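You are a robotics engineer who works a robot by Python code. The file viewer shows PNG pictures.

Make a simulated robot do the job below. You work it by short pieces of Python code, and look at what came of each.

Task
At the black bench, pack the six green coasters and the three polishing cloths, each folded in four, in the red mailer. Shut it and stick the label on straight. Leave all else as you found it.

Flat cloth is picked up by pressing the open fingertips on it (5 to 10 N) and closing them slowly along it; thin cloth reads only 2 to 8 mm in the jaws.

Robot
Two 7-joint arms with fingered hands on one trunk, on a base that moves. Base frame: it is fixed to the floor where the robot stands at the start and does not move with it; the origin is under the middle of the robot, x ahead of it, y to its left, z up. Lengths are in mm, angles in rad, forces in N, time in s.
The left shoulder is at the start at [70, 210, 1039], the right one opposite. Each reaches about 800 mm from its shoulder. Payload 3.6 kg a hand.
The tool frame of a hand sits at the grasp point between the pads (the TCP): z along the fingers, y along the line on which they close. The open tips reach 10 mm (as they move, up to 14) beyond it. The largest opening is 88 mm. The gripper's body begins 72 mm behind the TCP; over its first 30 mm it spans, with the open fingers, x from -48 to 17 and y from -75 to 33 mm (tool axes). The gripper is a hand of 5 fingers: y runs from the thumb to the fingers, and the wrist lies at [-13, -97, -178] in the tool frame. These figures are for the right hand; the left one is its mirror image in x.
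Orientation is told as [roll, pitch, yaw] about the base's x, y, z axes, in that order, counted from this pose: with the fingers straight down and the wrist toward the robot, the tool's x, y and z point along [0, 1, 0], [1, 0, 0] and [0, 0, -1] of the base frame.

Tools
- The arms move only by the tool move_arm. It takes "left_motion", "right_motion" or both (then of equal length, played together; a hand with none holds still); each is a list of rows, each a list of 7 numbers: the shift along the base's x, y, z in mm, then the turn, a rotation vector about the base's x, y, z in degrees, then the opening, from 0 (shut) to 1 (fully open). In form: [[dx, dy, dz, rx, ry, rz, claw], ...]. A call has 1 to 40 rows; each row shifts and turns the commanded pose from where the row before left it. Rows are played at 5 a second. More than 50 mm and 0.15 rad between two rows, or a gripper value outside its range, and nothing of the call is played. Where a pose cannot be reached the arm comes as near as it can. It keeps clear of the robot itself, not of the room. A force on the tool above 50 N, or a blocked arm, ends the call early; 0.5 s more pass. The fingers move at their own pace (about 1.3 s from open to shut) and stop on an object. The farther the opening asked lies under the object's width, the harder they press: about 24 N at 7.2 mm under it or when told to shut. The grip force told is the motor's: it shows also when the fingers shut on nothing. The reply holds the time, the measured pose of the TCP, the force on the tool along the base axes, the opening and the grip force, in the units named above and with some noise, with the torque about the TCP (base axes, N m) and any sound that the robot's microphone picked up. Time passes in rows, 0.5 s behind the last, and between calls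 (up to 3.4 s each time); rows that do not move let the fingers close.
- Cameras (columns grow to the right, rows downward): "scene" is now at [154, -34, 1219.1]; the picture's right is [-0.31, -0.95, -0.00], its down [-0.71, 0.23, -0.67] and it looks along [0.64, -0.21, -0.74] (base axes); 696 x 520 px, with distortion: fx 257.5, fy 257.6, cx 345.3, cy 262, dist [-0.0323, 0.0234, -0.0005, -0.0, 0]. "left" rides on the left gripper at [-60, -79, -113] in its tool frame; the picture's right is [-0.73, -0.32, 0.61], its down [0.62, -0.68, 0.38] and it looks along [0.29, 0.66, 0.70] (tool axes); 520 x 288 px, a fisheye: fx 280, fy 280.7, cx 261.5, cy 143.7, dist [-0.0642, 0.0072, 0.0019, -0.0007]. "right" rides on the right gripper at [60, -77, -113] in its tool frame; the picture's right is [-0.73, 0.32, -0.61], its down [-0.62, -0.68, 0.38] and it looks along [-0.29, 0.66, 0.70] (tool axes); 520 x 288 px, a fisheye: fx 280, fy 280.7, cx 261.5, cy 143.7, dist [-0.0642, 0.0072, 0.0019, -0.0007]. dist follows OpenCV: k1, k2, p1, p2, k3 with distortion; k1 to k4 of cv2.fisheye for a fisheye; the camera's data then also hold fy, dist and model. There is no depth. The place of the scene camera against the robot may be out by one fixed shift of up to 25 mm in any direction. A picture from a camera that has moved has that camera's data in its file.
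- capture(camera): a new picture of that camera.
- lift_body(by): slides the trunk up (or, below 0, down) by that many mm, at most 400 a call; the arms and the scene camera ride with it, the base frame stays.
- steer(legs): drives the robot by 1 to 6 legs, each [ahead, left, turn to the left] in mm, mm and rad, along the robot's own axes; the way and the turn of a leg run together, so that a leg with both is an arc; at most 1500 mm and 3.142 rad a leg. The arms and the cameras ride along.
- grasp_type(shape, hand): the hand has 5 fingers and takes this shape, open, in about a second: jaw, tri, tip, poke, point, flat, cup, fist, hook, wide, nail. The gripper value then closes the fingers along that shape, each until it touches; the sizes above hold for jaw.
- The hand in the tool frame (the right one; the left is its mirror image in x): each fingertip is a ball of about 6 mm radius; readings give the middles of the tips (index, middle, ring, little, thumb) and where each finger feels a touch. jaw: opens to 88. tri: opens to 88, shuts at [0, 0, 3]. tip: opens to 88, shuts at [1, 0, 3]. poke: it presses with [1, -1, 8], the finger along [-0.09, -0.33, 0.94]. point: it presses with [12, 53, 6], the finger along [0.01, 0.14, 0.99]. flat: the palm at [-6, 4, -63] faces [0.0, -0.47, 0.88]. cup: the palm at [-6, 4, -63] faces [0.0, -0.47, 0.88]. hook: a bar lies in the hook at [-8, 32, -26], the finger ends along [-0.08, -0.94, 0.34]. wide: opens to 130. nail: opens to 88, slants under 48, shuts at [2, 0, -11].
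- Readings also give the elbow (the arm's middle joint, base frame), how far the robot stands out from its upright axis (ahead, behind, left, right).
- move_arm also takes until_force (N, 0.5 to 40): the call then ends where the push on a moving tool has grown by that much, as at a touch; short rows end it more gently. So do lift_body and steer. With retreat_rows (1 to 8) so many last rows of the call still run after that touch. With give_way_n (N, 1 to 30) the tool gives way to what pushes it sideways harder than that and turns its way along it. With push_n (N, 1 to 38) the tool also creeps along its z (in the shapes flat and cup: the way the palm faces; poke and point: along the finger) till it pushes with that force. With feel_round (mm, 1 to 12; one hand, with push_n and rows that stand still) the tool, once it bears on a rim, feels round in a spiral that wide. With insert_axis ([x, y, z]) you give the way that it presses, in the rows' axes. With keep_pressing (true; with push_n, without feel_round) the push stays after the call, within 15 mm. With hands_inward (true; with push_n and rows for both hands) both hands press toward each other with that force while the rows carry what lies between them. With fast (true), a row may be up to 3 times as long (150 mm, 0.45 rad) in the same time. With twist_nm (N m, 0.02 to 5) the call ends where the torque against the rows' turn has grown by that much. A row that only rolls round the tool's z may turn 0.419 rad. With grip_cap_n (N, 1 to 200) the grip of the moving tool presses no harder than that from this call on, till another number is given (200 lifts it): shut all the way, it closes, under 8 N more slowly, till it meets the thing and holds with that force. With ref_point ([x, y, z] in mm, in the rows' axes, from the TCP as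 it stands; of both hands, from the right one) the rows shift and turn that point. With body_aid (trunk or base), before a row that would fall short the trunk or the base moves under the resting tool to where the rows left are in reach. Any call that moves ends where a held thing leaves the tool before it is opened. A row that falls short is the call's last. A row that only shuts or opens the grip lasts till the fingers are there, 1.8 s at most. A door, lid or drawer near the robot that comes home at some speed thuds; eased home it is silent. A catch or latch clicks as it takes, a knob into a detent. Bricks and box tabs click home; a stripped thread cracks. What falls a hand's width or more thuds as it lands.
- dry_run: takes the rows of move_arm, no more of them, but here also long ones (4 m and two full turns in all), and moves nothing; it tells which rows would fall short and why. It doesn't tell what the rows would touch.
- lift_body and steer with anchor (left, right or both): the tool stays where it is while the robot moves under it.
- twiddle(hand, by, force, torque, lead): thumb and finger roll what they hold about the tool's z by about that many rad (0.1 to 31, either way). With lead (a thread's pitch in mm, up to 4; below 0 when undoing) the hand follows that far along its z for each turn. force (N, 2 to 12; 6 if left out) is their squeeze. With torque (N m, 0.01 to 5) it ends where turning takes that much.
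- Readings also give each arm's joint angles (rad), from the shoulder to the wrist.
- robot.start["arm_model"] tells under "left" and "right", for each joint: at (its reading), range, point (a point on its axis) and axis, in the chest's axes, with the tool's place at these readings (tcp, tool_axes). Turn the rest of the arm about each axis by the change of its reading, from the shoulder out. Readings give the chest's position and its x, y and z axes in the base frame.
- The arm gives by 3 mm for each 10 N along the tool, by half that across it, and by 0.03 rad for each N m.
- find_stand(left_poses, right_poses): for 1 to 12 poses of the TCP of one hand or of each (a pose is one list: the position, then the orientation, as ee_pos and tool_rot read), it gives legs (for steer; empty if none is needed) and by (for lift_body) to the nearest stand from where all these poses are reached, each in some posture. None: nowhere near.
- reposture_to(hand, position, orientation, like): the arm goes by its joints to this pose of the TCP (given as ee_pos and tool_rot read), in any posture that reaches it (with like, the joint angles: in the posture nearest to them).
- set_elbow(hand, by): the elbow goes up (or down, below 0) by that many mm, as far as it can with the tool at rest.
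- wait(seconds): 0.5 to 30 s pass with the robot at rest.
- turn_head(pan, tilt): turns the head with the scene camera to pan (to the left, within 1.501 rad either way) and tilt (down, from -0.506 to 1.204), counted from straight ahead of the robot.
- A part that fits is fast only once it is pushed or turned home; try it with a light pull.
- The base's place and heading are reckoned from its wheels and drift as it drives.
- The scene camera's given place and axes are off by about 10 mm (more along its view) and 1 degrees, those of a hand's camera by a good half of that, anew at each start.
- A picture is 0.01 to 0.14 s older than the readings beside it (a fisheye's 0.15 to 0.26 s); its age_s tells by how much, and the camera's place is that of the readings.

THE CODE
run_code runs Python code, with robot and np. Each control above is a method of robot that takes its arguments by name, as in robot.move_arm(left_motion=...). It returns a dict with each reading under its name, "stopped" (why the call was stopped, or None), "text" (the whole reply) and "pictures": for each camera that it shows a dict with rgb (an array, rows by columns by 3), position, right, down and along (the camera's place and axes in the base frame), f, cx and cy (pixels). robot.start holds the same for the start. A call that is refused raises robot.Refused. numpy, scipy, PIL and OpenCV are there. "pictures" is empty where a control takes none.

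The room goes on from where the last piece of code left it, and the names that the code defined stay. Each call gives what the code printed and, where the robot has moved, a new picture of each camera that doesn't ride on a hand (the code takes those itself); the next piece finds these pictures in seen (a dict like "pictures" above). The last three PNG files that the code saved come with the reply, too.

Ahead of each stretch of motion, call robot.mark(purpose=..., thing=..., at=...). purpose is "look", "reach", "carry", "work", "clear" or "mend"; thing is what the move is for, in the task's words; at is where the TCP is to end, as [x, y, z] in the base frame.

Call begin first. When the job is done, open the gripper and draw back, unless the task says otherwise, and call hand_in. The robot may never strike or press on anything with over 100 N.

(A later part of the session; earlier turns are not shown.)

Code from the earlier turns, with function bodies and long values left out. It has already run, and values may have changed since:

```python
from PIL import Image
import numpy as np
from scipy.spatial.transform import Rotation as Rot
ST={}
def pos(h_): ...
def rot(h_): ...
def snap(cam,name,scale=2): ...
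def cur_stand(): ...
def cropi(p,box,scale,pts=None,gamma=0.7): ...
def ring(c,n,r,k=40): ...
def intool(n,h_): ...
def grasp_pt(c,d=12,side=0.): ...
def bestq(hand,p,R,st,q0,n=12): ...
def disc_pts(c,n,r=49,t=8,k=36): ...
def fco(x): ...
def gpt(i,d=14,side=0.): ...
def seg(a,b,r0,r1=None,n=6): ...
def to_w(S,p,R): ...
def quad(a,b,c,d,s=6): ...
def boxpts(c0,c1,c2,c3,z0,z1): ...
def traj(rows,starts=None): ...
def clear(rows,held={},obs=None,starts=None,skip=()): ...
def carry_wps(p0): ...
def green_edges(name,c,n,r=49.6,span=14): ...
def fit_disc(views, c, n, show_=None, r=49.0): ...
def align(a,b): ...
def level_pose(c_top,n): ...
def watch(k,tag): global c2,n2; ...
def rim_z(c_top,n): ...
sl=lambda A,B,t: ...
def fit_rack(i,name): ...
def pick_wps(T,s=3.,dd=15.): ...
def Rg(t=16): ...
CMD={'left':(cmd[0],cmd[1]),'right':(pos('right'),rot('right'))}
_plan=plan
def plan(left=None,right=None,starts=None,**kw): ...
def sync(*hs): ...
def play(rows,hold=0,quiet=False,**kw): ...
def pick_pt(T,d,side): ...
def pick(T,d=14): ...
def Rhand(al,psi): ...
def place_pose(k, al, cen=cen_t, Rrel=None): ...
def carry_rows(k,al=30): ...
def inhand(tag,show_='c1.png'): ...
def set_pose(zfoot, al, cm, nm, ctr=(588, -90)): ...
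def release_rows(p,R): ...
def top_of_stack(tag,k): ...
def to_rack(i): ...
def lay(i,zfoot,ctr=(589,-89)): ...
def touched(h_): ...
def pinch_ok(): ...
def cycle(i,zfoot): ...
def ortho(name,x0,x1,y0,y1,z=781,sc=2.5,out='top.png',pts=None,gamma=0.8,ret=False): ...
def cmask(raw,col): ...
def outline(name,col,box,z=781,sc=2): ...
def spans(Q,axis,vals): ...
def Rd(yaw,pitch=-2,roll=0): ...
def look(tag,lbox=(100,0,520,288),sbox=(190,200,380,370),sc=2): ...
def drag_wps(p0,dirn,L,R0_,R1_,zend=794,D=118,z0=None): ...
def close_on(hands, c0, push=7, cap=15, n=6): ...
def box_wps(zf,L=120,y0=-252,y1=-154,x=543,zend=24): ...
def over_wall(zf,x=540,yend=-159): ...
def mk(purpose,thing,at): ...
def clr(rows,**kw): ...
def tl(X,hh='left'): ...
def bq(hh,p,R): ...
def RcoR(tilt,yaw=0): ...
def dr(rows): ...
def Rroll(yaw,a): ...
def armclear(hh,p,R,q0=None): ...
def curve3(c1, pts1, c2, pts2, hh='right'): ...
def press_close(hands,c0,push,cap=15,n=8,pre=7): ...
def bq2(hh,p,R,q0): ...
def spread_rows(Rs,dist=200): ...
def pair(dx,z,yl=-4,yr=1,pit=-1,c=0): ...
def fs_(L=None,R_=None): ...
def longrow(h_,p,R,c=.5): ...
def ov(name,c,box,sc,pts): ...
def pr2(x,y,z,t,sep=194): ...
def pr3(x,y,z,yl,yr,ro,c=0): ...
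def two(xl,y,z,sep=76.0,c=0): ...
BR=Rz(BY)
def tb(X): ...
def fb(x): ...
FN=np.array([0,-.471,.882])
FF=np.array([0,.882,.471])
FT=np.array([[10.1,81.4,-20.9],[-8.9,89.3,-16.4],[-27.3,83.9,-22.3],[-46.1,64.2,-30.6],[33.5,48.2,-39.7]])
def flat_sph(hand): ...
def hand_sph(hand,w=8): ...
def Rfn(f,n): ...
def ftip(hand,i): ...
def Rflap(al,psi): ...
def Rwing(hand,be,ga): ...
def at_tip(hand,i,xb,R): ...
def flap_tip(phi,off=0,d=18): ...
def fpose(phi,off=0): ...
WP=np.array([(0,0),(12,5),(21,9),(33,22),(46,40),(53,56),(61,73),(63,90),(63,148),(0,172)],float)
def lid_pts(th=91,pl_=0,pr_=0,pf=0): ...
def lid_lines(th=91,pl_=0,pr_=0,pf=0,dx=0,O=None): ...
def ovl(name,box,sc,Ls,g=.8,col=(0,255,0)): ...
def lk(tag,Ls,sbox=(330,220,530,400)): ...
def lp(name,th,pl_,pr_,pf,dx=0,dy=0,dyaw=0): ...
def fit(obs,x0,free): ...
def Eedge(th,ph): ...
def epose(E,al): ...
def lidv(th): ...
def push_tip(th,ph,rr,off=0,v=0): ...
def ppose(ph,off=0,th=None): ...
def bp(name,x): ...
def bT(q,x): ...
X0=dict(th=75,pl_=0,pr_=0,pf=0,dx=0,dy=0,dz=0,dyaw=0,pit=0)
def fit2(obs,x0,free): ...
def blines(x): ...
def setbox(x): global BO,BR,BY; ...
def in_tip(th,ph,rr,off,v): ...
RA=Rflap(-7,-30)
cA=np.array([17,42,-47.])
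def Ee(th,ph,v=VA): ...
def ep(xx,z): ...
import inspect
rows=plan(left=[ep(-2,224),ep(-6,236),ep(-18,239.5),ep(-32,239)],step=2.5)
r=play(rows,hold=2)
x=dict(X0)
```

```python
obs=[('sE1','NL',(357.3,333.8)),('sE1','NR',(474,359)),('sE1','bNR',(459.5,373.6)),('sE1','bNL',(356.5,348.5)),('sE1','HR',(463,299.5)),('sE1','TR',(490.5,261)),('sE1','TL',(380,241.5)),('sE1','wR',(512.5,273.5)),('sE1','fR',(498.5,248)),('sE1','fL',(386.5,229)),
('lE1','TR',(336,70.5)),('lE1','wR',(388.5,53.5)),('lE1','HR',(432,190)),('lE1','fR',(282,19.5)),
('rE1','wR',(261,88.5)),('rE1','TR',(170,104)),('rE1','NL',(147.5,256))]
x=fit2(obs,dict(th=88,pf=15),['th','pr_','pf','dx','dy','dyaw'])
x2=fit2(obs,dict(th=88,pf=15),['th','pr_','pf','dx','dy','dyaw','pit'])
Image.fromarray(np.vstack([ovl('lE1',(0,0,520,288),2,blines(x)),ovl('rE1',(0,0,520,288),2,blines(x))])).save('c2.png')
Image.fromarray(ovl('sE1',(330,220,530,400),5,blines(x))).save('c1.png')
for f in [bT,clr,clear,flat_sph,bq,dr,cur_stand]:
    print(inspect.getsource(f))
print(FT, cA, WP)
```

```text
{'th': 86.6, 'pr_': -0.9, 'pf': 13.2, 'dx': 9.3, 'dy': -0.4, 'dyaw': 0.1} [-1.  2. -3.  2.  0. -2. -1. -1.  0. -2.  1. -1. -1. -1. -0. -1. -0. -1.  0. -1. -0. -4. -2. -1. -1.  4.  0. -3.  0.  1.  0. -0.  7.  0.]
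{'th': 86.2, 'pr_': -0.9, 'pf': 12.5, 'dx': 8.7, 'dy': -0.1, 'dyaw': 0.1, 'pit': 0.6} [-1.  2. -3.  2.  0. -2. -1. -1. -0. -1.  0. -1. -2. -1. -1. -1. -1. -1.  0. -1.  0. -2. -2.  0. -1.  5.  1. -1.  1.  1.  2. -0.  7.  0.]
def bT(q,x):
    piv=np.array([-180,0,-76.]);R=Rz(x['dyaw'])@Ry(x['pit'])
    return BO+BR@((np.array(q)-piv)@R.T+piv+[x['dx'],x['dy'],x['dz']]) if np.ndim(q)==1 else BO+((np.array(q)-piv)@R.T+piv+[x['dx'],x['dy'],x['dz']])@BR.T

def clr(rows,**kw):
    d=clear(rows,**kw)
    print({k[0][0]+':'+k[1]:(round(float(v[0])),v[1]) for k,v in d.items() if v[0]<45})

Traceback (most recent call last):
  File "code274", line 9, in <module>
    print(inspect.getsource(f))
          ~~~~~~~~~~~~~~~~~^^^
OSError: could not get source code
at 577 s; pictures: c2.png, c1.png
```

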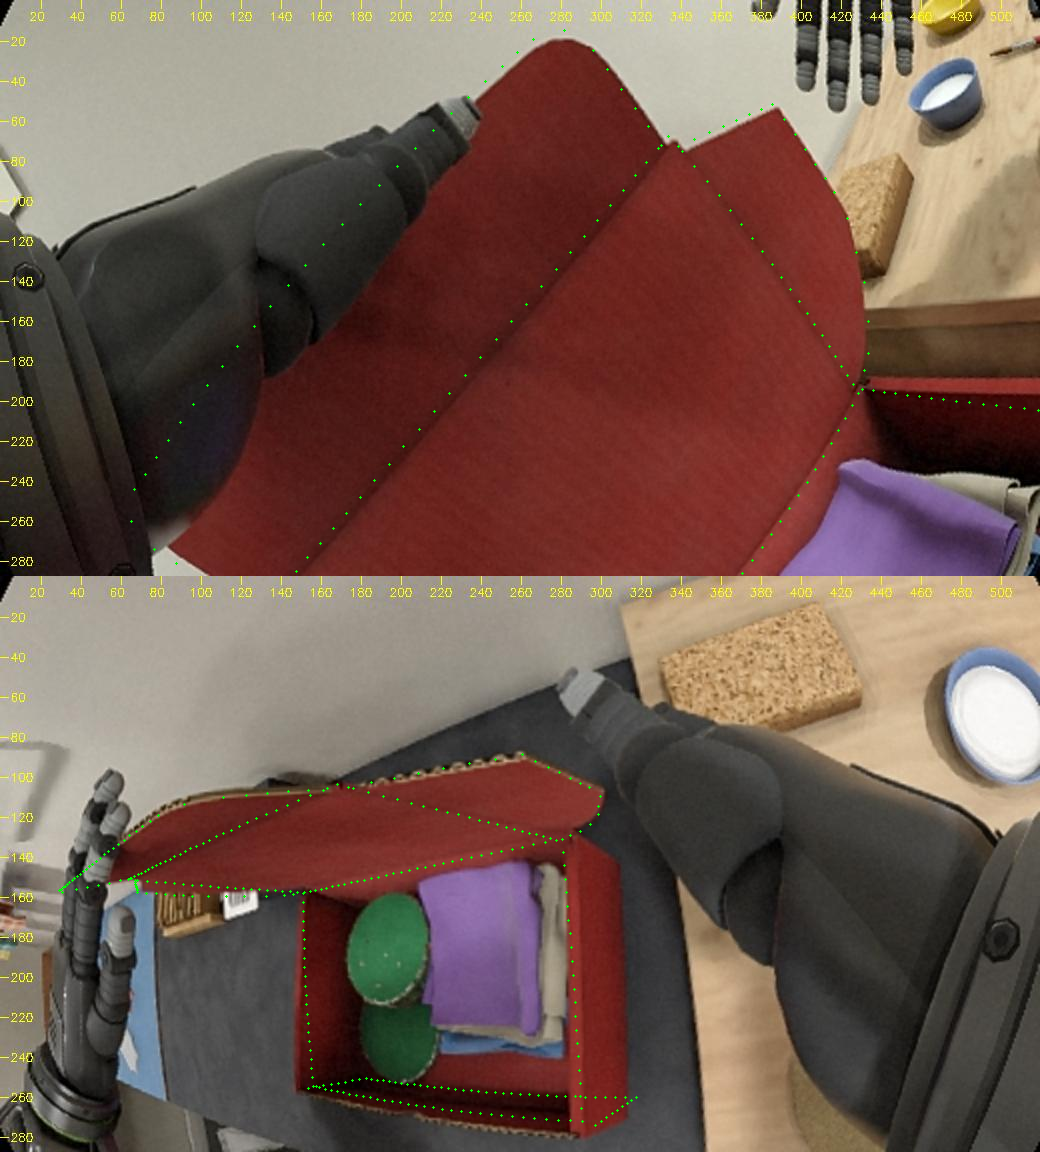

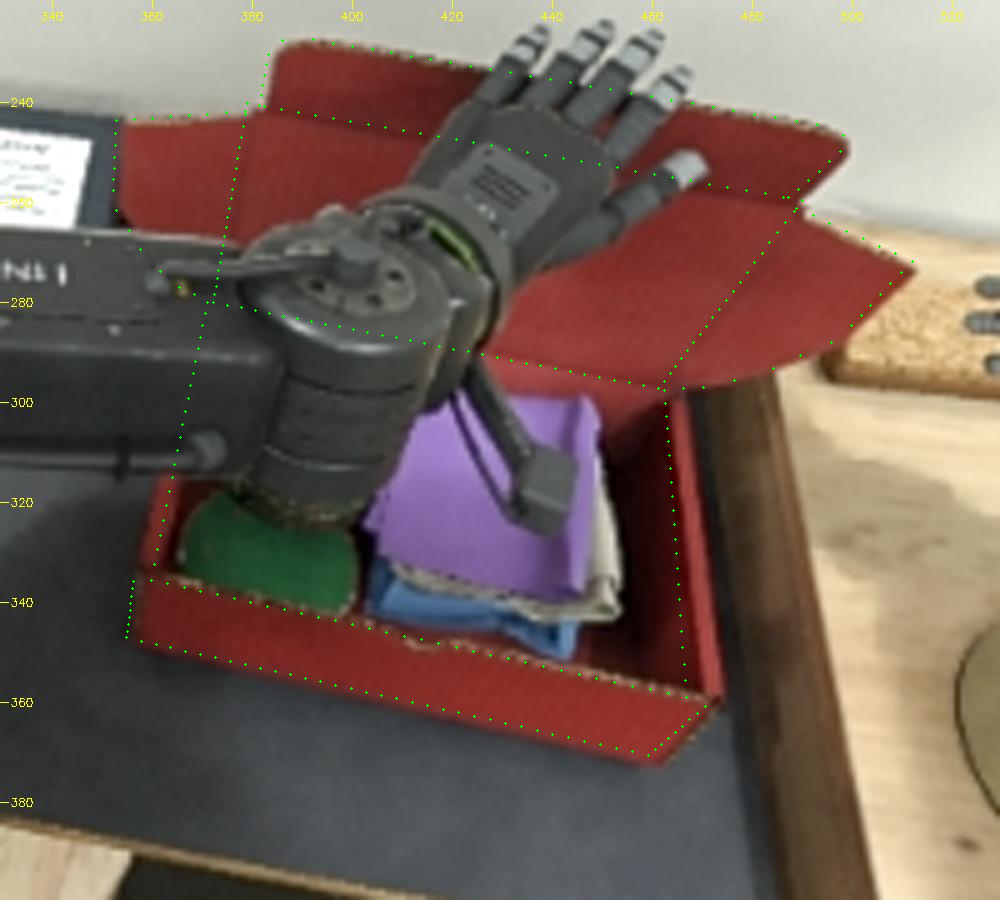

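```python
setbox(x); xb=dict(x)
print(FT, cA, WP.round(0).tolist())
st=cur_stand()
for (xx,vv) in [(-178.5,-80),(-130,-136)]:
  for al in (20,35):
    for psi in (10,30,50,70):
        R=Rflap(al,psi); c=ftip('right',1)+np.array([0,-.882,-.471])*22+np.array([0,-.47,.88])*6
        p=fb([xx,vv,0])-R@c
        print(xx,vv,al,psi,p.round(0),bq('right',p,R))
```

```text
box [ 686.1 -166.3  856. ] -5.3
[[ 10.1  81.4 -20.9]
 [ -8.9  89.3 -16.4]
 [-27.3  83.9 -22.3]
 [-46.1  64.2 -30.6]
 [ 33.5  48.2 -39.7]] [ 17.  42. -47.] [[0.0, 0.0], [12.0, 5.0], [21.0, 9.0], [33.0, 22.0], [46.0, 40.0], [53.0, 56.0], [61.0, 73.0], [63.0, 90.0], [63.0, 148.0], [0.0, 172.0]]
-178.5 -80 20 10 [ 437. -223.  826.] (0.29, [-0.11, 1.17, -1.03, 2.22, -0.47, -1.0, 1.74])
-178.5 -80 20 30 [ 438. -240.  825.] (0.41, [-0.7, 1.04, -0.25, 2.1, -0.13, -0.32, 1.12])
-178.5 -80 20 50 [ 445. -256.  822.] (0.64, [0.71, 1.39, -1.88, 1.87, 1.16, 0.35, 0.07])
-178.5 -80 20 70 [ 456. -268.  817.] (0.28, [-0.25, 1.15, -0.53, 1.57, 2.58, -0.72, -1.7])
-178.5 -80 35 10 [ 431. -223.  843.] (0.22, [-0.19, 1.19, -0.75, 2.29, 0.08, -0.98, 1.41])
-178.5 -80 35 30 [ 432. -240.  842.] (0.36, [-0.6, 1.21, -0.28, 2.15, 0.52, -0.45, 0.82])
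-178.5 -80 35 50 [ 438. -256.  837.] (0.37, [-0.18, 1.38, -0.76, 1.89, 2.5, -0.25, -1.15])
-178.5 -80 35 70 [ 448. -268.  829.] (0.34, [-0.09, 1.19, -0.66, 1.53, 2.52, -0.83, -1.39])
-130 -136 20 10 [ 480. -283.  826.] (0.41, [-0.05, 1.32, -1.0, 2.1, -0.41, -0.78, 1.85])
-130 -136 20 30 [ 481. -301.  825.] (0.58, [0.41, 1.44, -1.52, 1.93, 2.07, 0.37, -0.67])
-130 -136 20 50 [ 488. -316.  822.] (0.1, [-0.43, 1.24, -0.38, 1.65, 2.76, -0.41, -1.68])
-130 -136 20 70 [ 499. -329.  817.] (0.3, [-0.07, 1.11, -0.55, 1.27, 2.56, -0.98, -1.7])
-130 -136 35 10 [ 475. -283.  843.] (0.36, [-0.17, 1.34, -0.69, 2.15, 0.25, -0.75, 1.37])
-130 -136 35 30 [ 475. -300.  842.] (0.56, [-0.19, 1.46, -0.72, 1.96, 0.75, -0.17, 0.79])
-130 -136 35 50 [ 481. -316.  837.] (0.25, [-0.11, 1.37, -0.72, 1.64, 2.61, -0.49, -1.24])
-130 -136 35 70 [ 491. -328.  829.] (0.32, [0.1, 1.14, -0.72, 1.21, 2.53, -1.09, -1.43])
at 577 s; pictures: none, as the robot has not moved
```

```python
RH=Rflap(30,48); cH=ftip('right',1)+np.array([0,-.882,-.471])*30+np.array([0,-.47,.88])*7
pH=fb([-178.5,-95,0])-RH@cH
print('tips in box frame',[tb(pH+RH@ftip('right',i)).round(0).tolist() for i in range(5)])
S=flat_sph('right');W=tb(pH+S[:,:3]@RH.T); print('lowest',(W[:,2]-S[:,3]).min())
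rows=plan(right=[(pH+[-5,-25,70],sl(CMD['right'][1],RH,.8),1),(pH+[0,0,14],RH,1)],step=22,rstep=7.5)
dr(rows);clr(rows)
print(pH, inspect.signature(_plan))
```

```text
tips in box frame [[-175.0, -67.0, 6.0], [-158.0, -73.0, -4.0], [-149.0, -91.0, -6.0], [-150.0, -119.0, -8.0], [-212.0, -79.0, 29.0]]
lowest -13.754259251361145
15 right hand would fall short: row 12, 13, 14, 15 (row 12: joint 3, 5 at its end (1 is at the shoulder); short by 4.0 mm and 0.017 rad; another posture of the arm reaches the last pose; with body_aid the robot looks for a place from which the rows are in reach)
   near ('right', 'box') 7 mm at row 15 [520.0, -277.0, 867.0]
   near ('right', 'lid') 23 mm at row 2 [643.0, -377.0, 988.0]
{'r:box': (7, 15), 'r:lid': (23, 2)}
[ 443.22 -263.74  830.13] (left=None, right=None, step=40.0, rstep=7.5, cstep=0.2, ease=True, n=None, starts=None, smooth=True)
at 577 s; pictures: scene
```

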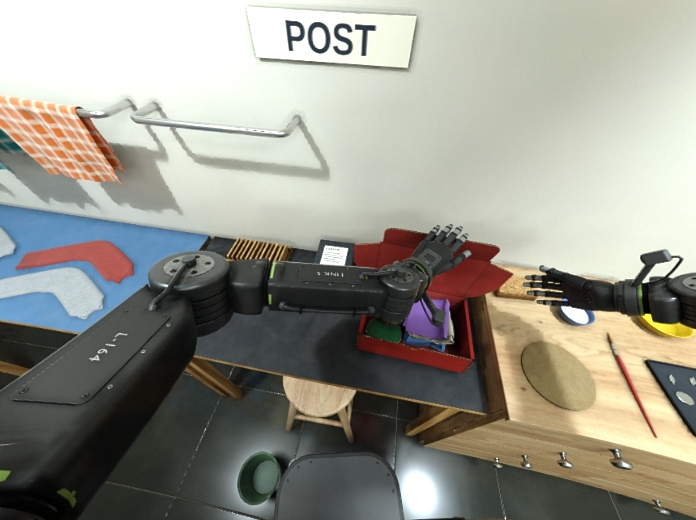

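```python
import io,contextlib
def dq(rows):
    d=robot.dry_run(**{k:[[float(x) for x in r_] for r_ in v[:40]] for k,v in rows.items()});t=d['text'].split('\n')[0]
    return 'OK' if 'every row is in reach' in t else t[:170]
for al,psi,vv in [(30,55,-60),(30,62,-60),(38,50,-65),(38,58,-60),(45,50,-65)]:
    RH=Rflap(al,psi); pH=fb([-178.5,vv,0])-RH@cH
    rows=plan(right=[(pH+[-5,-25,70],sl(CMD['right'][1],RH,.8),1),(pH+[0,0,-4],RH,1)],step=22,rstep=7.5)
    print(al,psi,vv,dq(rows),[tb(pH+RH@ftip('right',i)).round(0).tolist() for i in range(5)])
```

```text
30 55 -60 right hand would fall short: row 11, 12, 13, 14, 15, 16 (row 11: joint 3, 5 at its end (1 is at the shoulder); short by 5.0 mm and 0.017 rad; another posture of the arm r [[-178.0, -32.0, 8.0], [-160.0, -35.0, -3.0], [-149.0, -52.0, -6.0], [-148.0, -80.0, -9.0], [-213.0, -50.0, 29.0]]
30 62 -60 right hand would fall short: row 10, 11, 12, 13, 14, 15, 16 (row 10: joint 3, 5 at its end (1 is at the shoulder); short by 10.0 mm and 0.052 rad; another posture of the  [[-181.0, -33.0, 10.0], [-163.0, -34.0, -1.0], [-150.0, -49.0, -5.0], [-146.0, -76.0, -10.0], [-214.0, -55.0, 30.0]]
38 50 -65 OK [[-175.0, -37.0, 6.0], [-159.0, -42.0, -6.0], [-150.0, -60.0, -10.0], [-151.0, -88.0, -12.0], [-208.0, -51.0, 33.0]]
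38 58 -60 right hand would fall short: row 12, 13, 14, 15, 16 (row 12: joint 3, 5 at its end (1 is at the shoulder); short by 16.0 mm and 0.07 rad; another posture of the arm reach [[-178.0, -32.0, 9.0], [-162.0, -35.0, -4.0], [-151.0, -51.0, -9.0], [-148.0, -79.0, -14.0], [-209.0, -52.0, 34.0]]
45 50 -65 OK [[-174.0, -37.0, 6.0], [-160.0, -42.0, -9.0], [-152.0, -60.0, -13.0], [-152.0, -88.0, -15.0], [-204.0, -51.0, 37.0]]
at 577 s; pictures: scene
```

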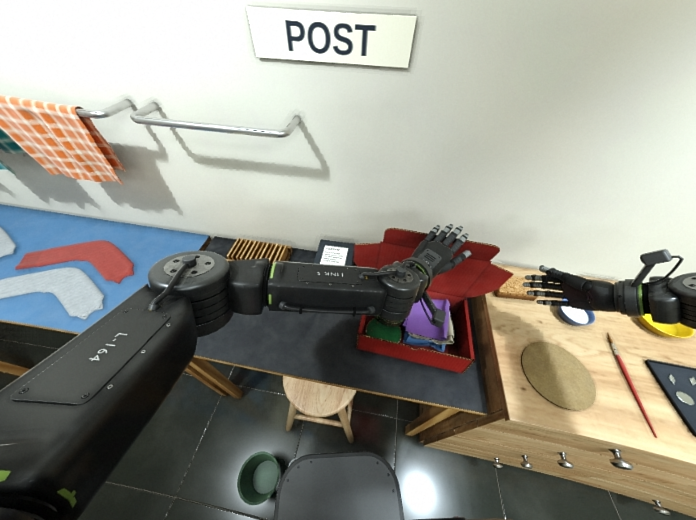

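```python
RH=Rflap(38,48); pH=fb([-178.5,-72,0])-RH@cH
rows=plan(right=[(pH+[-5,-25,75],sl(CMD['right'][1],RH,.8),1),(pH+[0,0,16],RH,1)],step=22,rstep=7.5)
if dr(rows):
    clr(rows)
    mk('reach','red mailer',pH)
    r=play(rows)
    if not r['stopped']:
        r=play(plan(right=[(pH+[0,0,-10],RH,1)],step=3,ease=False),until_force=8)
        print(pos('right')-pH)
lk('E2',blines(xb))
```

```text
15 every row is in reach
   near ('right', 'box') 16 mm at row 15 [516.0, -211.0, 872.0]
   near ('right', 'lid') 21 mm at row 2 [642.0, -373.0, 988.0]
{'r:box': (16, 15), 'r:lid': (21, 2)}
t 580.2 stopped: None
  right [441.9, -240.7, 853.9] [0.476, -0.007, 0.618] F [-1.2, 0.5, -0.4] w 0.0 gf 0.1 q [0.52, 1.46, -1.48, 1.98, 2.49, -0.14, -0.99] elb [284.0, -516.0, 1225.0]
  ! left_touch: [[-9.3, 70.1, -26.5], -, -, -, -]
  ! right joints allow a turn about the tool's z of: [0.0, -2.793]
t 582.7 stopped: None
  right [441.7, -240.7, 828.2] [0.475, -0.007, 0.616] F [0.4, 0.6, 0.2] w 0.0 gf 0.1 q [0.31, 1.39, -1.29, 1.89, 2.51, -0.16, -1.05] elb [282.0, -511.0, 1202.0]
  ! left_touch: [[-10.3, 70.8, -27.8], -, -, [44.2, 44.6, -42.4], -]
  ! right_touch: [-, -, -, [-45.8, 23.2, -58.3], -]
  ! right joints allow a turn about the tool's z of: [0.0, -2.618]
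[-0.6  -0.15 -9.74]
at 583 s; pictures: scene, c2.png, c1.png
```

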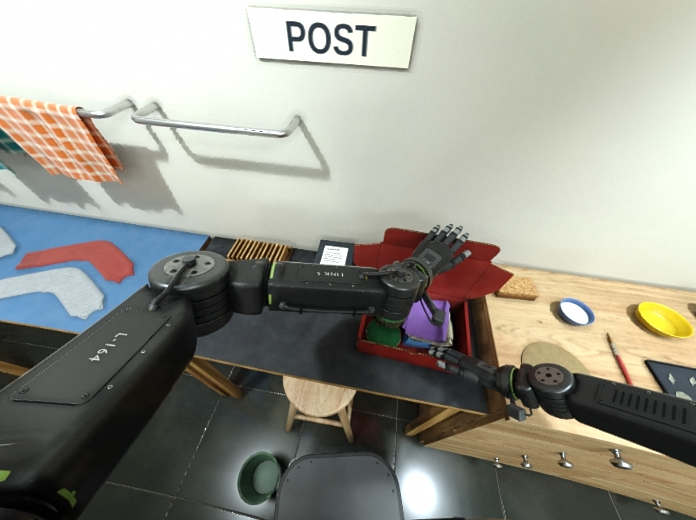

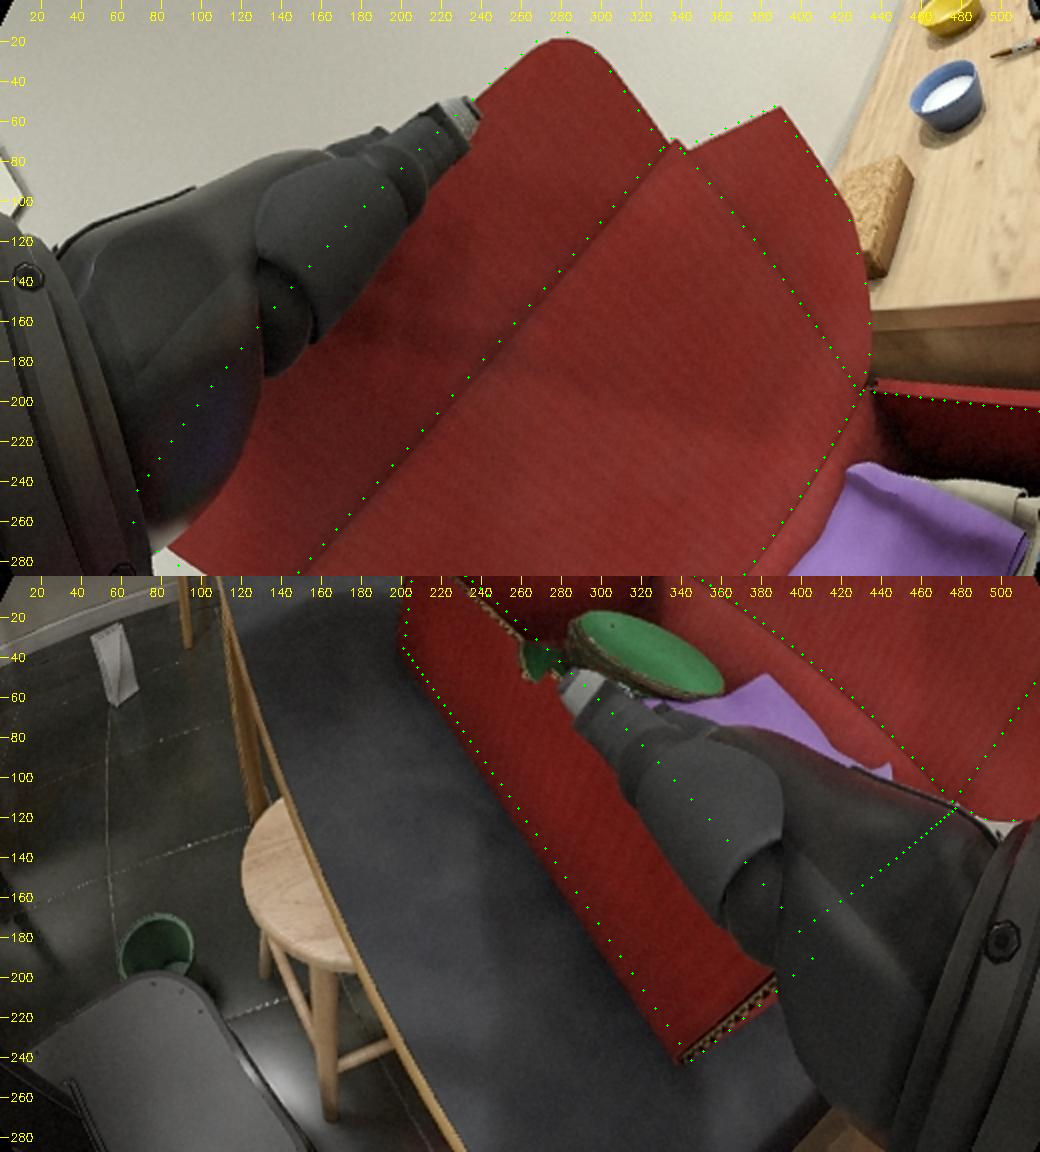

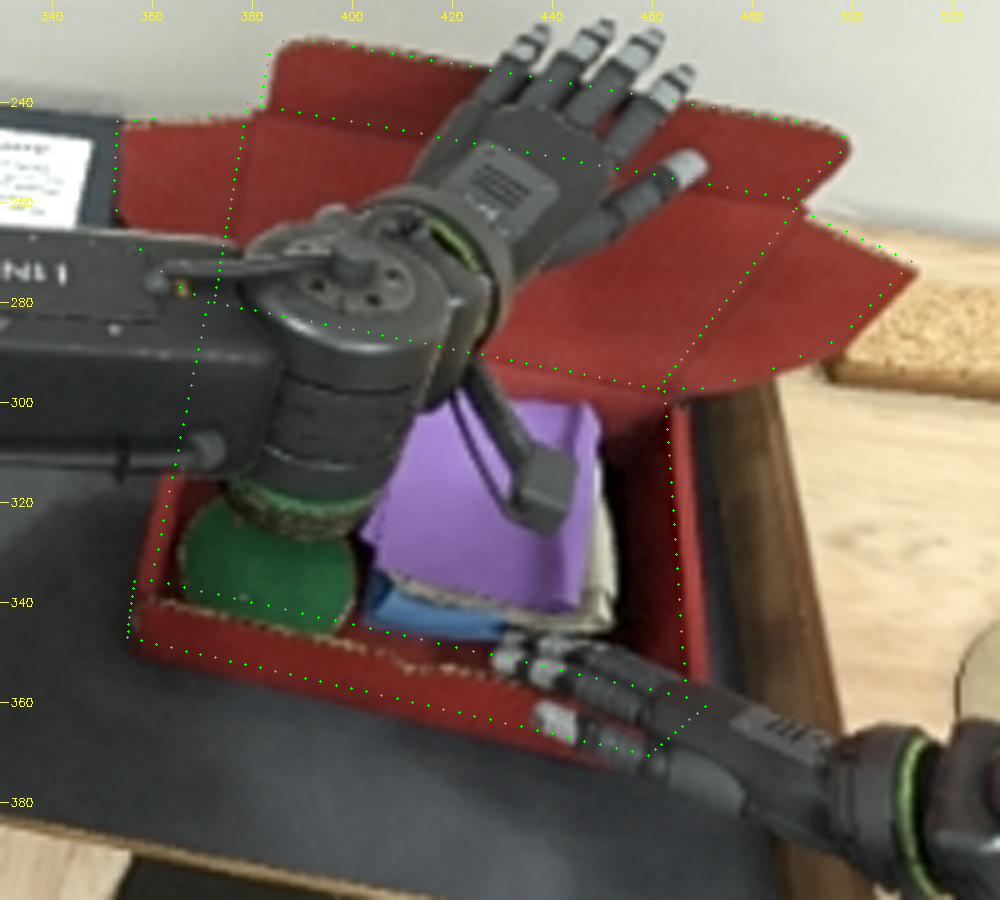

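```python
obs=[('sE2','NL',(357.0,339)),('sE2','bNL',(356,350)),('sE2','HR',(463,300.3)),('sE2','TR',(490.5,261)),('sE2','TL',(380,242)),('sE2','wR',(512.8,273.7)),('sE2','fR',(498.5,248)),('sE2','fL',(386.5,229)),
('lE2','TR',(336,70)),('lE2','wR',(389,53)),('lE2','HR',(433,191)),('lE2','fR',(282,19.5)),
('rE2','bNR',(339,243)),('rE2','bNL',(198,38)),('rE2','HR',(478,114))]
x=fit2(obs,dict(th=88,pf=15),['th','pr_','pf','dx','dy','dyaw'])
x2=fit2(obs,dict(th=88,pf=15),['th','pr_','pf','dx','dy','dyaw','pit'])
Image.fromarray(np.vstack([ovl('lE2',(0,0,520,288),2,blines(x)),ovl('rE2',(0,0,520,288),2,blines(x))])).save('c2.png')
Image.fromarray(ovl('sE2',(330,220,530,400),5,blines(x))).save('c1.png')
print(tb(pos('right')+rot('right')@np.array([-45.8,23.2,-58.3])),[tb(pos('right')+rot('right')@ftip('right',i)).round(0).tolist() for i in range(5)])
print(tb(pos('left')+rot('left')@np.array([-10.3,70.8,-27.8])),tb(pos('left')+rot('left')@np.array([44.2,44.6,-42.4])), ST['left_force'])
```

```text
{'th': 88.1, 'pr_': 2.1, 'pf': 14.7, 'dx': -4.9, 'dy': 0.8, 'dyaw': 0.2} [-1. -1. -1. -1. -0. -1.  0. -1. -2. -1. -1. -0. -1. -1. -0. -1. -0. -2.  0. -0.  1.  5.  0. -1.  2.  1. -0. -2. -1.  1.]
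{'th': 88.0, 'pr_': 2.1, 'pf': 14.5, 'dx': -4.9, 'dy': 0.7, 'dyaw': 0.2, 'pit': 0.1} [-1. -1. -1. -1. -0. -1.  0. -1. -2. -1. -1. -0. -1. -1. -0. -1. -0. -1.  0.  0.  1.  5.  0. -1.  2.  1. -0. -1. -2.  1.]
[-175.11 -132.94    3.26] [[-174.0, -44.0, -4.0], [-159.0, -50.0, -17.0], [-150.0, -68.0, -20.0], [-152.0, -97.0, -21.0], [-208.0, -57.0, 23.0]]
[-25.97 -42.43 242.27] [-24.62  19.76 242.19] [-2.1, 0.5, 10.1]
at 583 s; pictures: c2.png, c1.png
```

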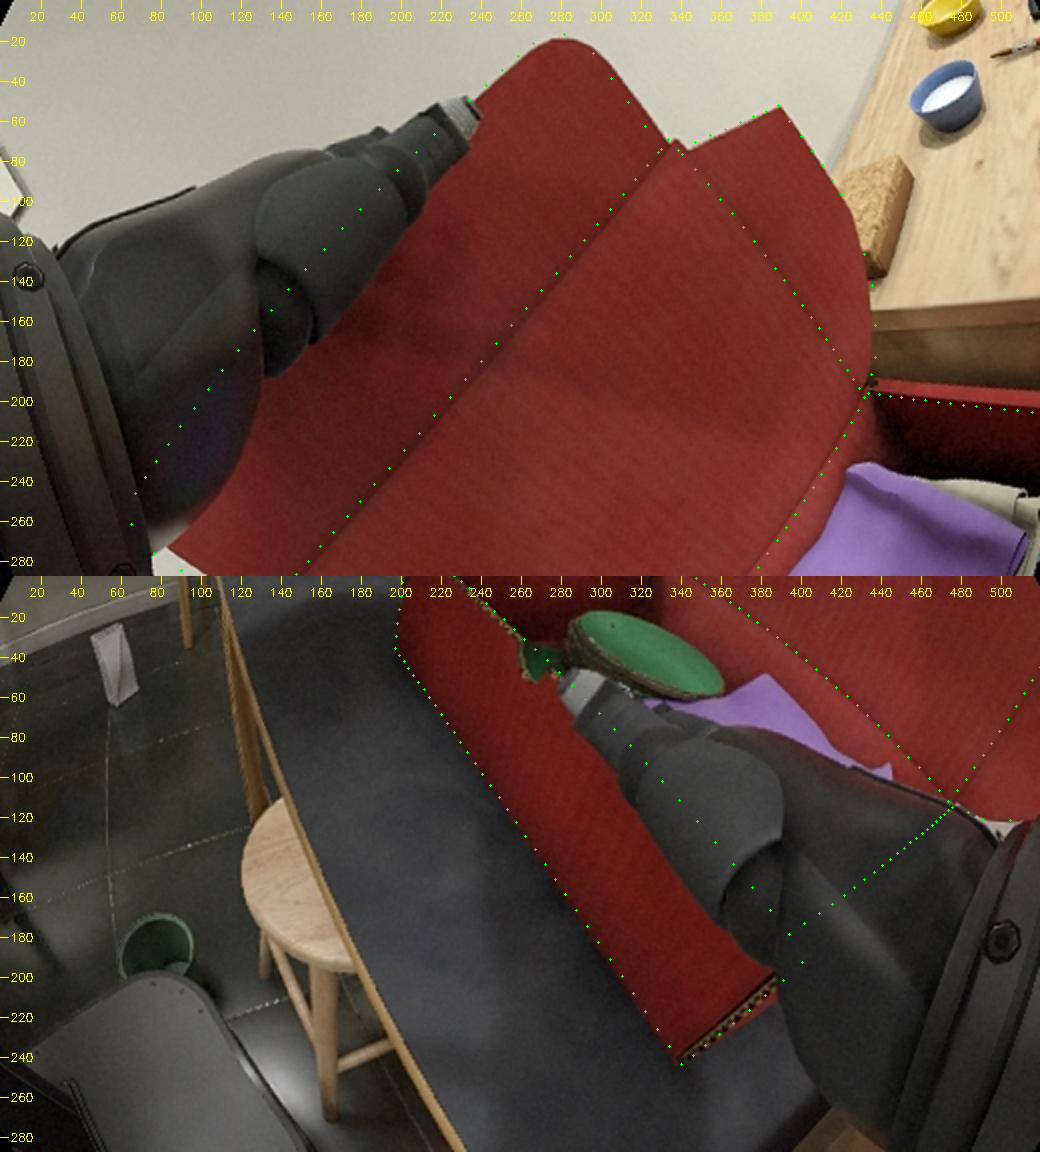

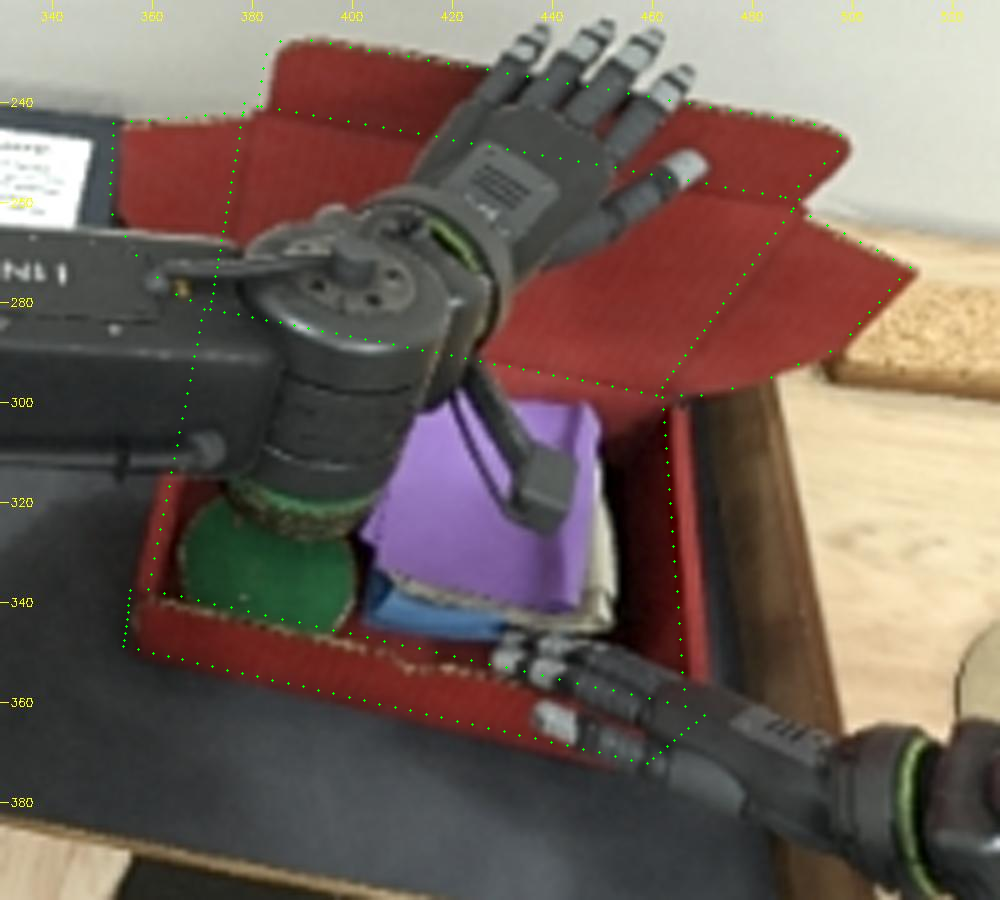

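```python
setbox(x); xb=dict(x)
mk('work','red mailer',pos('right')+[0,0,-6])
r=play(plan(right=[(CMD['right'][0]+[0,0,-12],RH,1)],step=2,ease=False),until_force=8)
print(pos('right')-pH, ST['left_force'], ST['right_force'], ST.get('right_touch'))
E0=Ee(88,14.7); print(E0)
pL0=CMD['left'][0].copy()
def ep2(th,ph,dz=0): return (pL0+BR@(Ee(th,ph)-E0)+[0,0,dz],RA,1)
rows=plan(left=[ep2(88,ph,-2) for ph in (25,35,45,55,65,75,85,95,100)],step=6)
dr(rows);clr(rows)
```

```text
box [ 681.3 -164.5  856. ] -5.1
t 584.7 stopped: stopped in row 6 (right hand): the force on the tool changed by as much as was asked; the commanded pose now lies on the row's line, as far along as the tool got
  right [442.9, -240.9, 820.9] [0.459, -0.016, 0.625] F [1.0, 2.2, 3.7] w 80.5 gf 0.1 q [0.28, 1.36, -1.26, 1.87, 2.51, -0.16, -1.09] elb [282.0, -509.0, 1196.0]
  ! left_touch: [[-10.1, 69.0, -25.8], -, -, -, -]
  ! right_touch: [[11.0, 62.8, -31.0], -, -, [-44.4, 22.3, -61.1], -]
  ! right joints allow a turn about the tool's z of: [0.0, -2.618]
  ! stopped in row 6 (right hand): the force on the tool changed by as much as was asked; the commanded pose now lies on the row's line, as far along as the tool got
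[  0.6   -0.35 -17.04] [-1.3, -0.2, 6.1] [1.0, 2.2, 3.7] [[11.0, 62.8, -31.0], None, None, [-44.4, 22.3, -61.1], None]
[-23.68 -10.   241.11]
19 every row is in reach
   near ('left', 'lid') -6 mm at row 4 [657.0, -194.0, 1094.0]
{'l:lid': (-6, 4)}
at 585 s; pictures: scene
```

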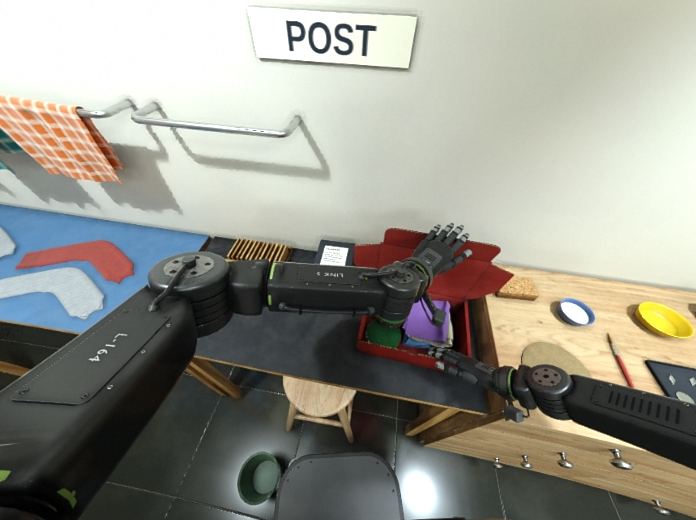

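```python
mk('work','red mailer tuck flap',ep2(88,60,-2)[0])
rows=plan(left=[ep2(88,ph,-2) for ph in (25,35,45,53,60)],right=[(CMD['right'][0]+[0,0,-1.5],CMD['right'][1],1)],step=4)
r=play(rows,hold=2)
print(ST['left_mean force'],ST['right_mean force'])
xx=dict(xb,pf=58)
lk('E3',blines(xx))
```

```text
Traceback (most recent call last):
  File "code281", line 2, in <module>
    rows=plan(left=[ep2(88,ph,-2) for ph in (25,35,45,53,60)],right=[(CMD['right'][0]+[0,0,-1.5],CMD['right'][1],1)],step=4)
  File "code53", line 6, in plan
    return _plan(left=left,right=right,starts=s_,**kw)
AssertionError
at 585 s; pictures: none, as the robot has not moved
```

```python
pr_=(CMD['right'][0]+[0,0,-1.5],CMD['right'][1],1)
rows=plan(left=[ep2(88,ph,-2) for ph in (25,35,45,53,60)],right=[pr_]*5,step=4)
r=play(rows,hold=2)
print(ST['left_mean force'],ST['right_mean force'])
xx=dict(xb,pf=58)
lk('E3',blines(xx))
```

```text
left is off its command by [-1.13 -0.9   6.42]
t 588.7 stopped: None
  left [590.1, -167.5, 1003.8] [0.072, -0.623, -0.66] F [-3.5, 0.2, 6.3] w 0.0 gf 0.0 q [1.12, 0.07, -1.73, 1.67, -0.18, -0.89, 1.43] elb [398.0, 229.0, 1142.0]
  right [442.5, -241.0, 820.4] [0.462, -0.014, 0.628] F [2.9, 3.3, 6.5] w 0.0 gf 0.0 q [0.27, 1.36, -1.25, 1.86, 2.52, -0.17, -1.09] elb [281.0, -509.0, 1195.0]
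  ! left_mean force: [-3.39, 0.27, 7.58]
  ! left_touch: [[-10.9, 43.5, -44.2], -, -, -, [-32.5, 52.6, -37.5]]
  ! right_mean force: [2.2, 2.17, 5.04]
  ! right_touch: [[9.6, 61.4, -31.8], -, -, [-44.9, 21.9, -60.9], -]
  ! left joints allow a turn about the tool's z of: [2.793, -0.873]
  ! right joints allow a turn about the tool's z of: [0.0, -2.618]
[-3.39, 0.27, 7.58] [2.2, 2.17, 5.04]
at 589 s; pictures: scene, c2.png, c1.png
```

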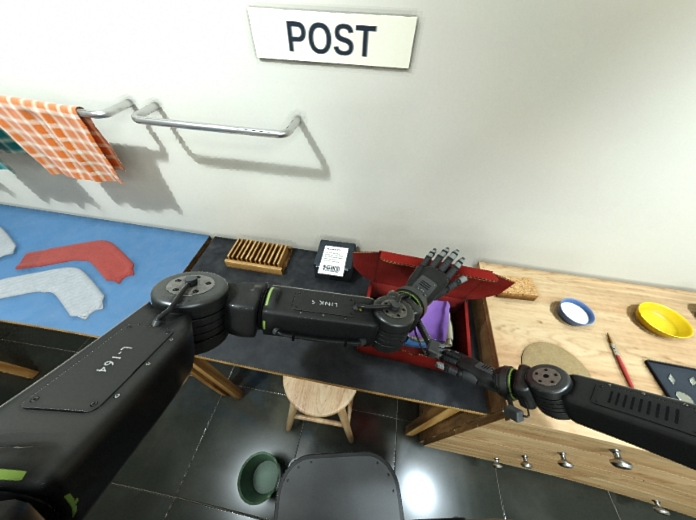

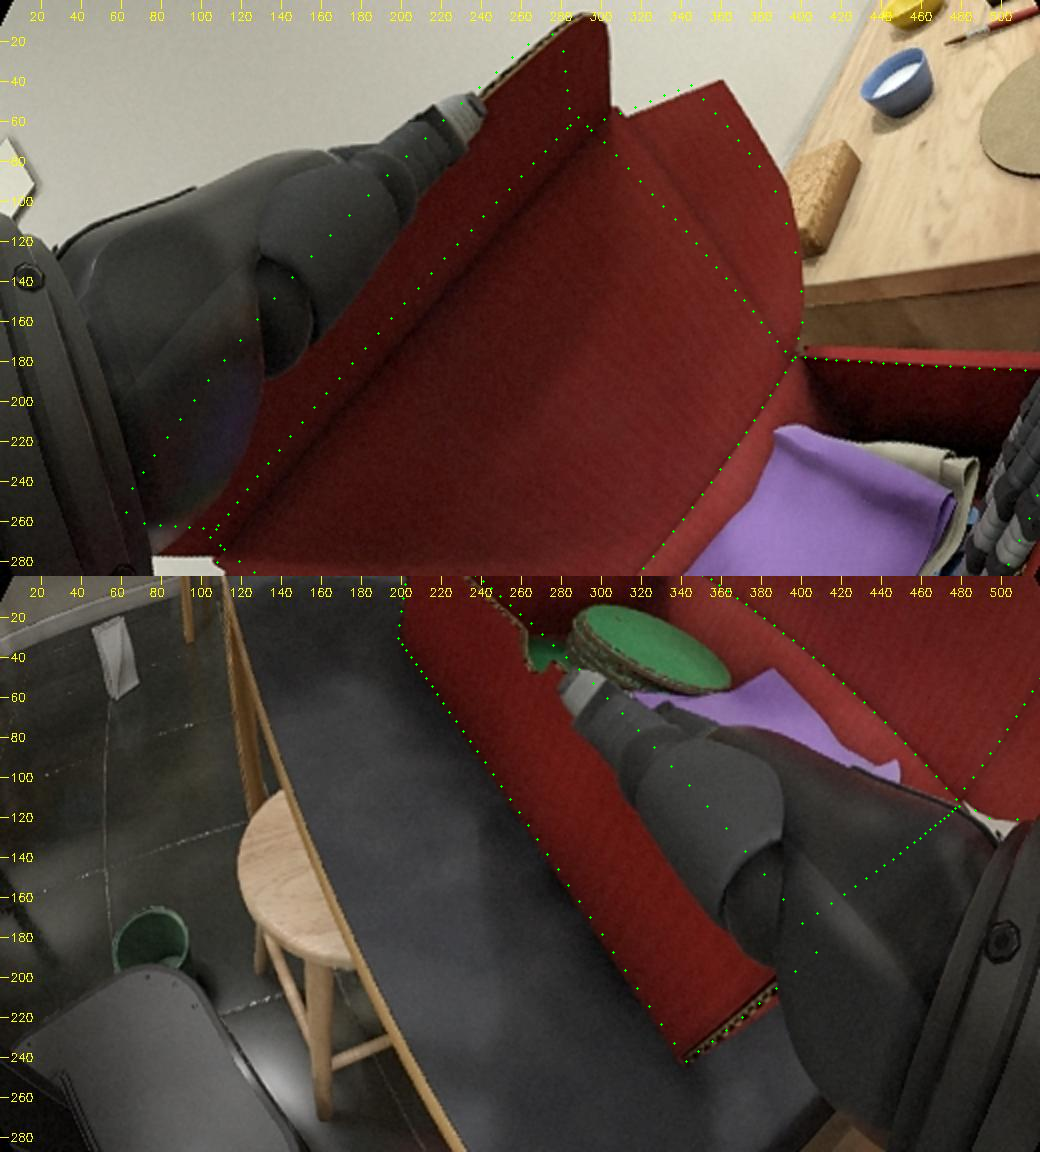

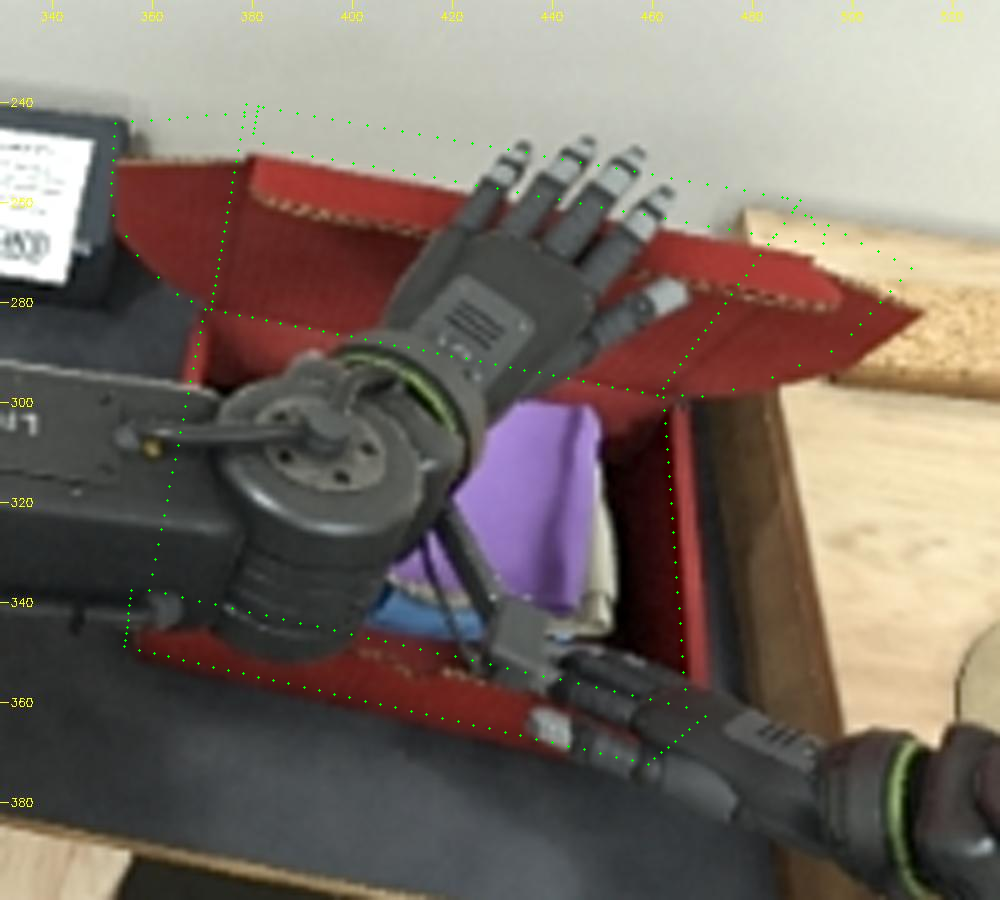

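```python
obs=[('sE3','HR',(463,300.5)),('sE3','TR',(492,271.5)),('sE3','TL',(379,251)),('sE3','wR',(513.8,282)),('sE3','fR',(497.5,280)),('sE3','fL',(382,259.5)),('sE3','wL',(352.5,252)),
('lE3','TR',(307,53)),('lE3','wR',(360.5,40)),('lE3','HR',(399,175)),('lE3','fR',(298,7)),
('rE3','bNR',(340,242.5)),('rE3','bNL',(200,33)),('rE3','HR',(481,114))]
x=fit2(obs,dict(th=80,pf=45),['th','pr_','pf','dx','dy','dyaw'])
print(tb(pos('left')+rot('left')@np.array([-10.9,43.5,-44.2])),tb(pos('left')+rot('left')@np.array([-32.5,52.6,-37.5])),Ee(x['th'],x['pf']),[tb(pos('left')+rot('left')@ftip('left',i)).round(0).tolist() for i in range(5)])
F=np.array(ST['left_mean force'])@BR;print(F, ST['left_torque'])
```

```text
{'th': 79.5, 'pr_': 1.3, 'pf': 53.5, 'dx': 0.1, 'dy': 0.6, 'dyaw': -0.6} [ 0. -1.  1. -1. -2. -2.  0.  0. -2.  2. -1.  1. -1. -1. -2. -4. -1. -3. -0.  2. -0. -2.  1.  0.  0. -2. -0.  1.]
[-89.72 -28.42 208.35] [-90.82 -52.73 206.97] [-90.43 -10.   203.89] [[-51.0, -50.0, 212.0], [-34.0, -38.0, 214.0], [-31.0, -19.0, 216.0], [-40.0, 8.0, 213.0], [-95.0, -51.0, 206.0]]
[-3.4  -0.03  7.58] [-0.06, -0.13, -0.07]
at 589 s; pictures: none, as the robot has not moved
```

```python
print(ST['left_fingertips'],ST['left_touch'],ST['left_grip_width'])
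for t in ST['left_fingertips']: print(np.round([np.dot(t,[0,.882,.471]),np.dot(t,[0,-.471,.882])],1), tb(pos('left')+rot('left')@np.array(t)).round(0))
print(FF,FN)
print(np.degrees(Rot.from_matrix(rot('left')@RA.T).as_rotvec()))
```

```text
[[-9.5, 80.6, -20.0], [8.5, 89.2, -16.9], [27.7, 82.4, -20.1], [46.1, 63.7, -31.0], [-35.0, 46.3, -39.1]] [[-10.9, 43.5, -44.2], None, None, None, [-32.5, 52.6, -37.5]] 0.0
[ 61.7 -55.6] [-51. -50. 210.]
[ 70.7 -56.9] [-34. -39. 214.]
[ 63.2 -56.5] [-31. -18. 214.]
[ 41.6 -57.3] [-40.   9. 213.]
[ 22.4 -56.3] [-97. -52. 204.]
[0.   0.88 0.47] [ 0.   -0.47  0.88]
[-1.04 -1.21 -0.3 ]
at 589 s; pictures: none, as the robot has not moved
```

```python
cL=np.array([-10,0,0])+17*FF-50*FN
print('contact now',tb(pos('left')+rot('left')@cL),'cmd',tb(CMD['left'][0]+CMD['left'][1]@cL))
v0=tb(CMD['left'][0]+CMD['left'][1]@cL)[1]
def ep3(th,ph,al,dz=0):
    R=Rflap(al,-30);return (fb(Ee(th,ph,v0)+[0,0,dz])-R@cL,R,1)
wp=[ep3(81,66,-13,-3),ep3(85,77,-16,-2),ep3(89,88,-14,-1),ep3(92,96,-9,-1)]
rows=plan(left=wp,step=4,rstep=2)
dr(rows)
mk('work','red mailer tuck flap',wp[-1][0])
r=play(rows,hold=2)
print(np.array(ST['left_mean force'])@BR,ST['right_mean force'],ST['left_torque'])
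print([tb(pos('left')+rot('left')@np.array(t)).round(0) for t in ST['left_touch'] if t],[tb(pos('left')+rot('left')@ftip('left',i)).round(0).tolist() for i in range(5)])
xx=dict(xb,th=92,pf=96)
lk('E4',blines(xx))
```

```text
contact now [-88.37 -27.53 198.94] cmd [-86.07 -27.33 192.18]
14 every row is in reach
   left is off its command by [-1.06 -0.83  5.4 ]
t 592.6 stopped: None
  left [619.7, -170.1, 982.8] [0.098, -0.646, -0.667] F [-2.1, 0.1, 3.9] w 0.0 gf 0.1 q [1.09, 0.03, -1.74, 1.51, -0.27, -0.79, 1.48] elb [395.0, 216.0, 1134.0]
  ! left_mean force: [-2.81, 0.07, 4.24]
  ! left_touch: [[-10.2, 44.9, -46.9], -, -, [42.1, 19.9, -60.3], [-30.7, 52.9, -39.0]]
  ! right_mean force: [2.93, 2.71, 6.44]
  ! right_touch: [[11.0, 61.2, -30.8], -, -, [-45.1, 21.4, -62.4], -]
  ! left joints allow a turn about the tool's z of: [2.443, -1.047]
[-2.8  -0.18  4.24] [2.93, 2.71, 6.44] [0.01, -0.07, 0.04]
[array([-62., -28., 190.]), array([-60.,  31., 190.]), array([-62., -51., 187.])] [[-23.0, -50.0, 192.0], [-6.0, -38.0, 194.0], [-4.0, -19.0, 197.0], [-12.0, 8.0, 193.0], [-67.0, -51.0, 185.0]]
at 593 s; pictures: scene, c2.png, c1.png
```

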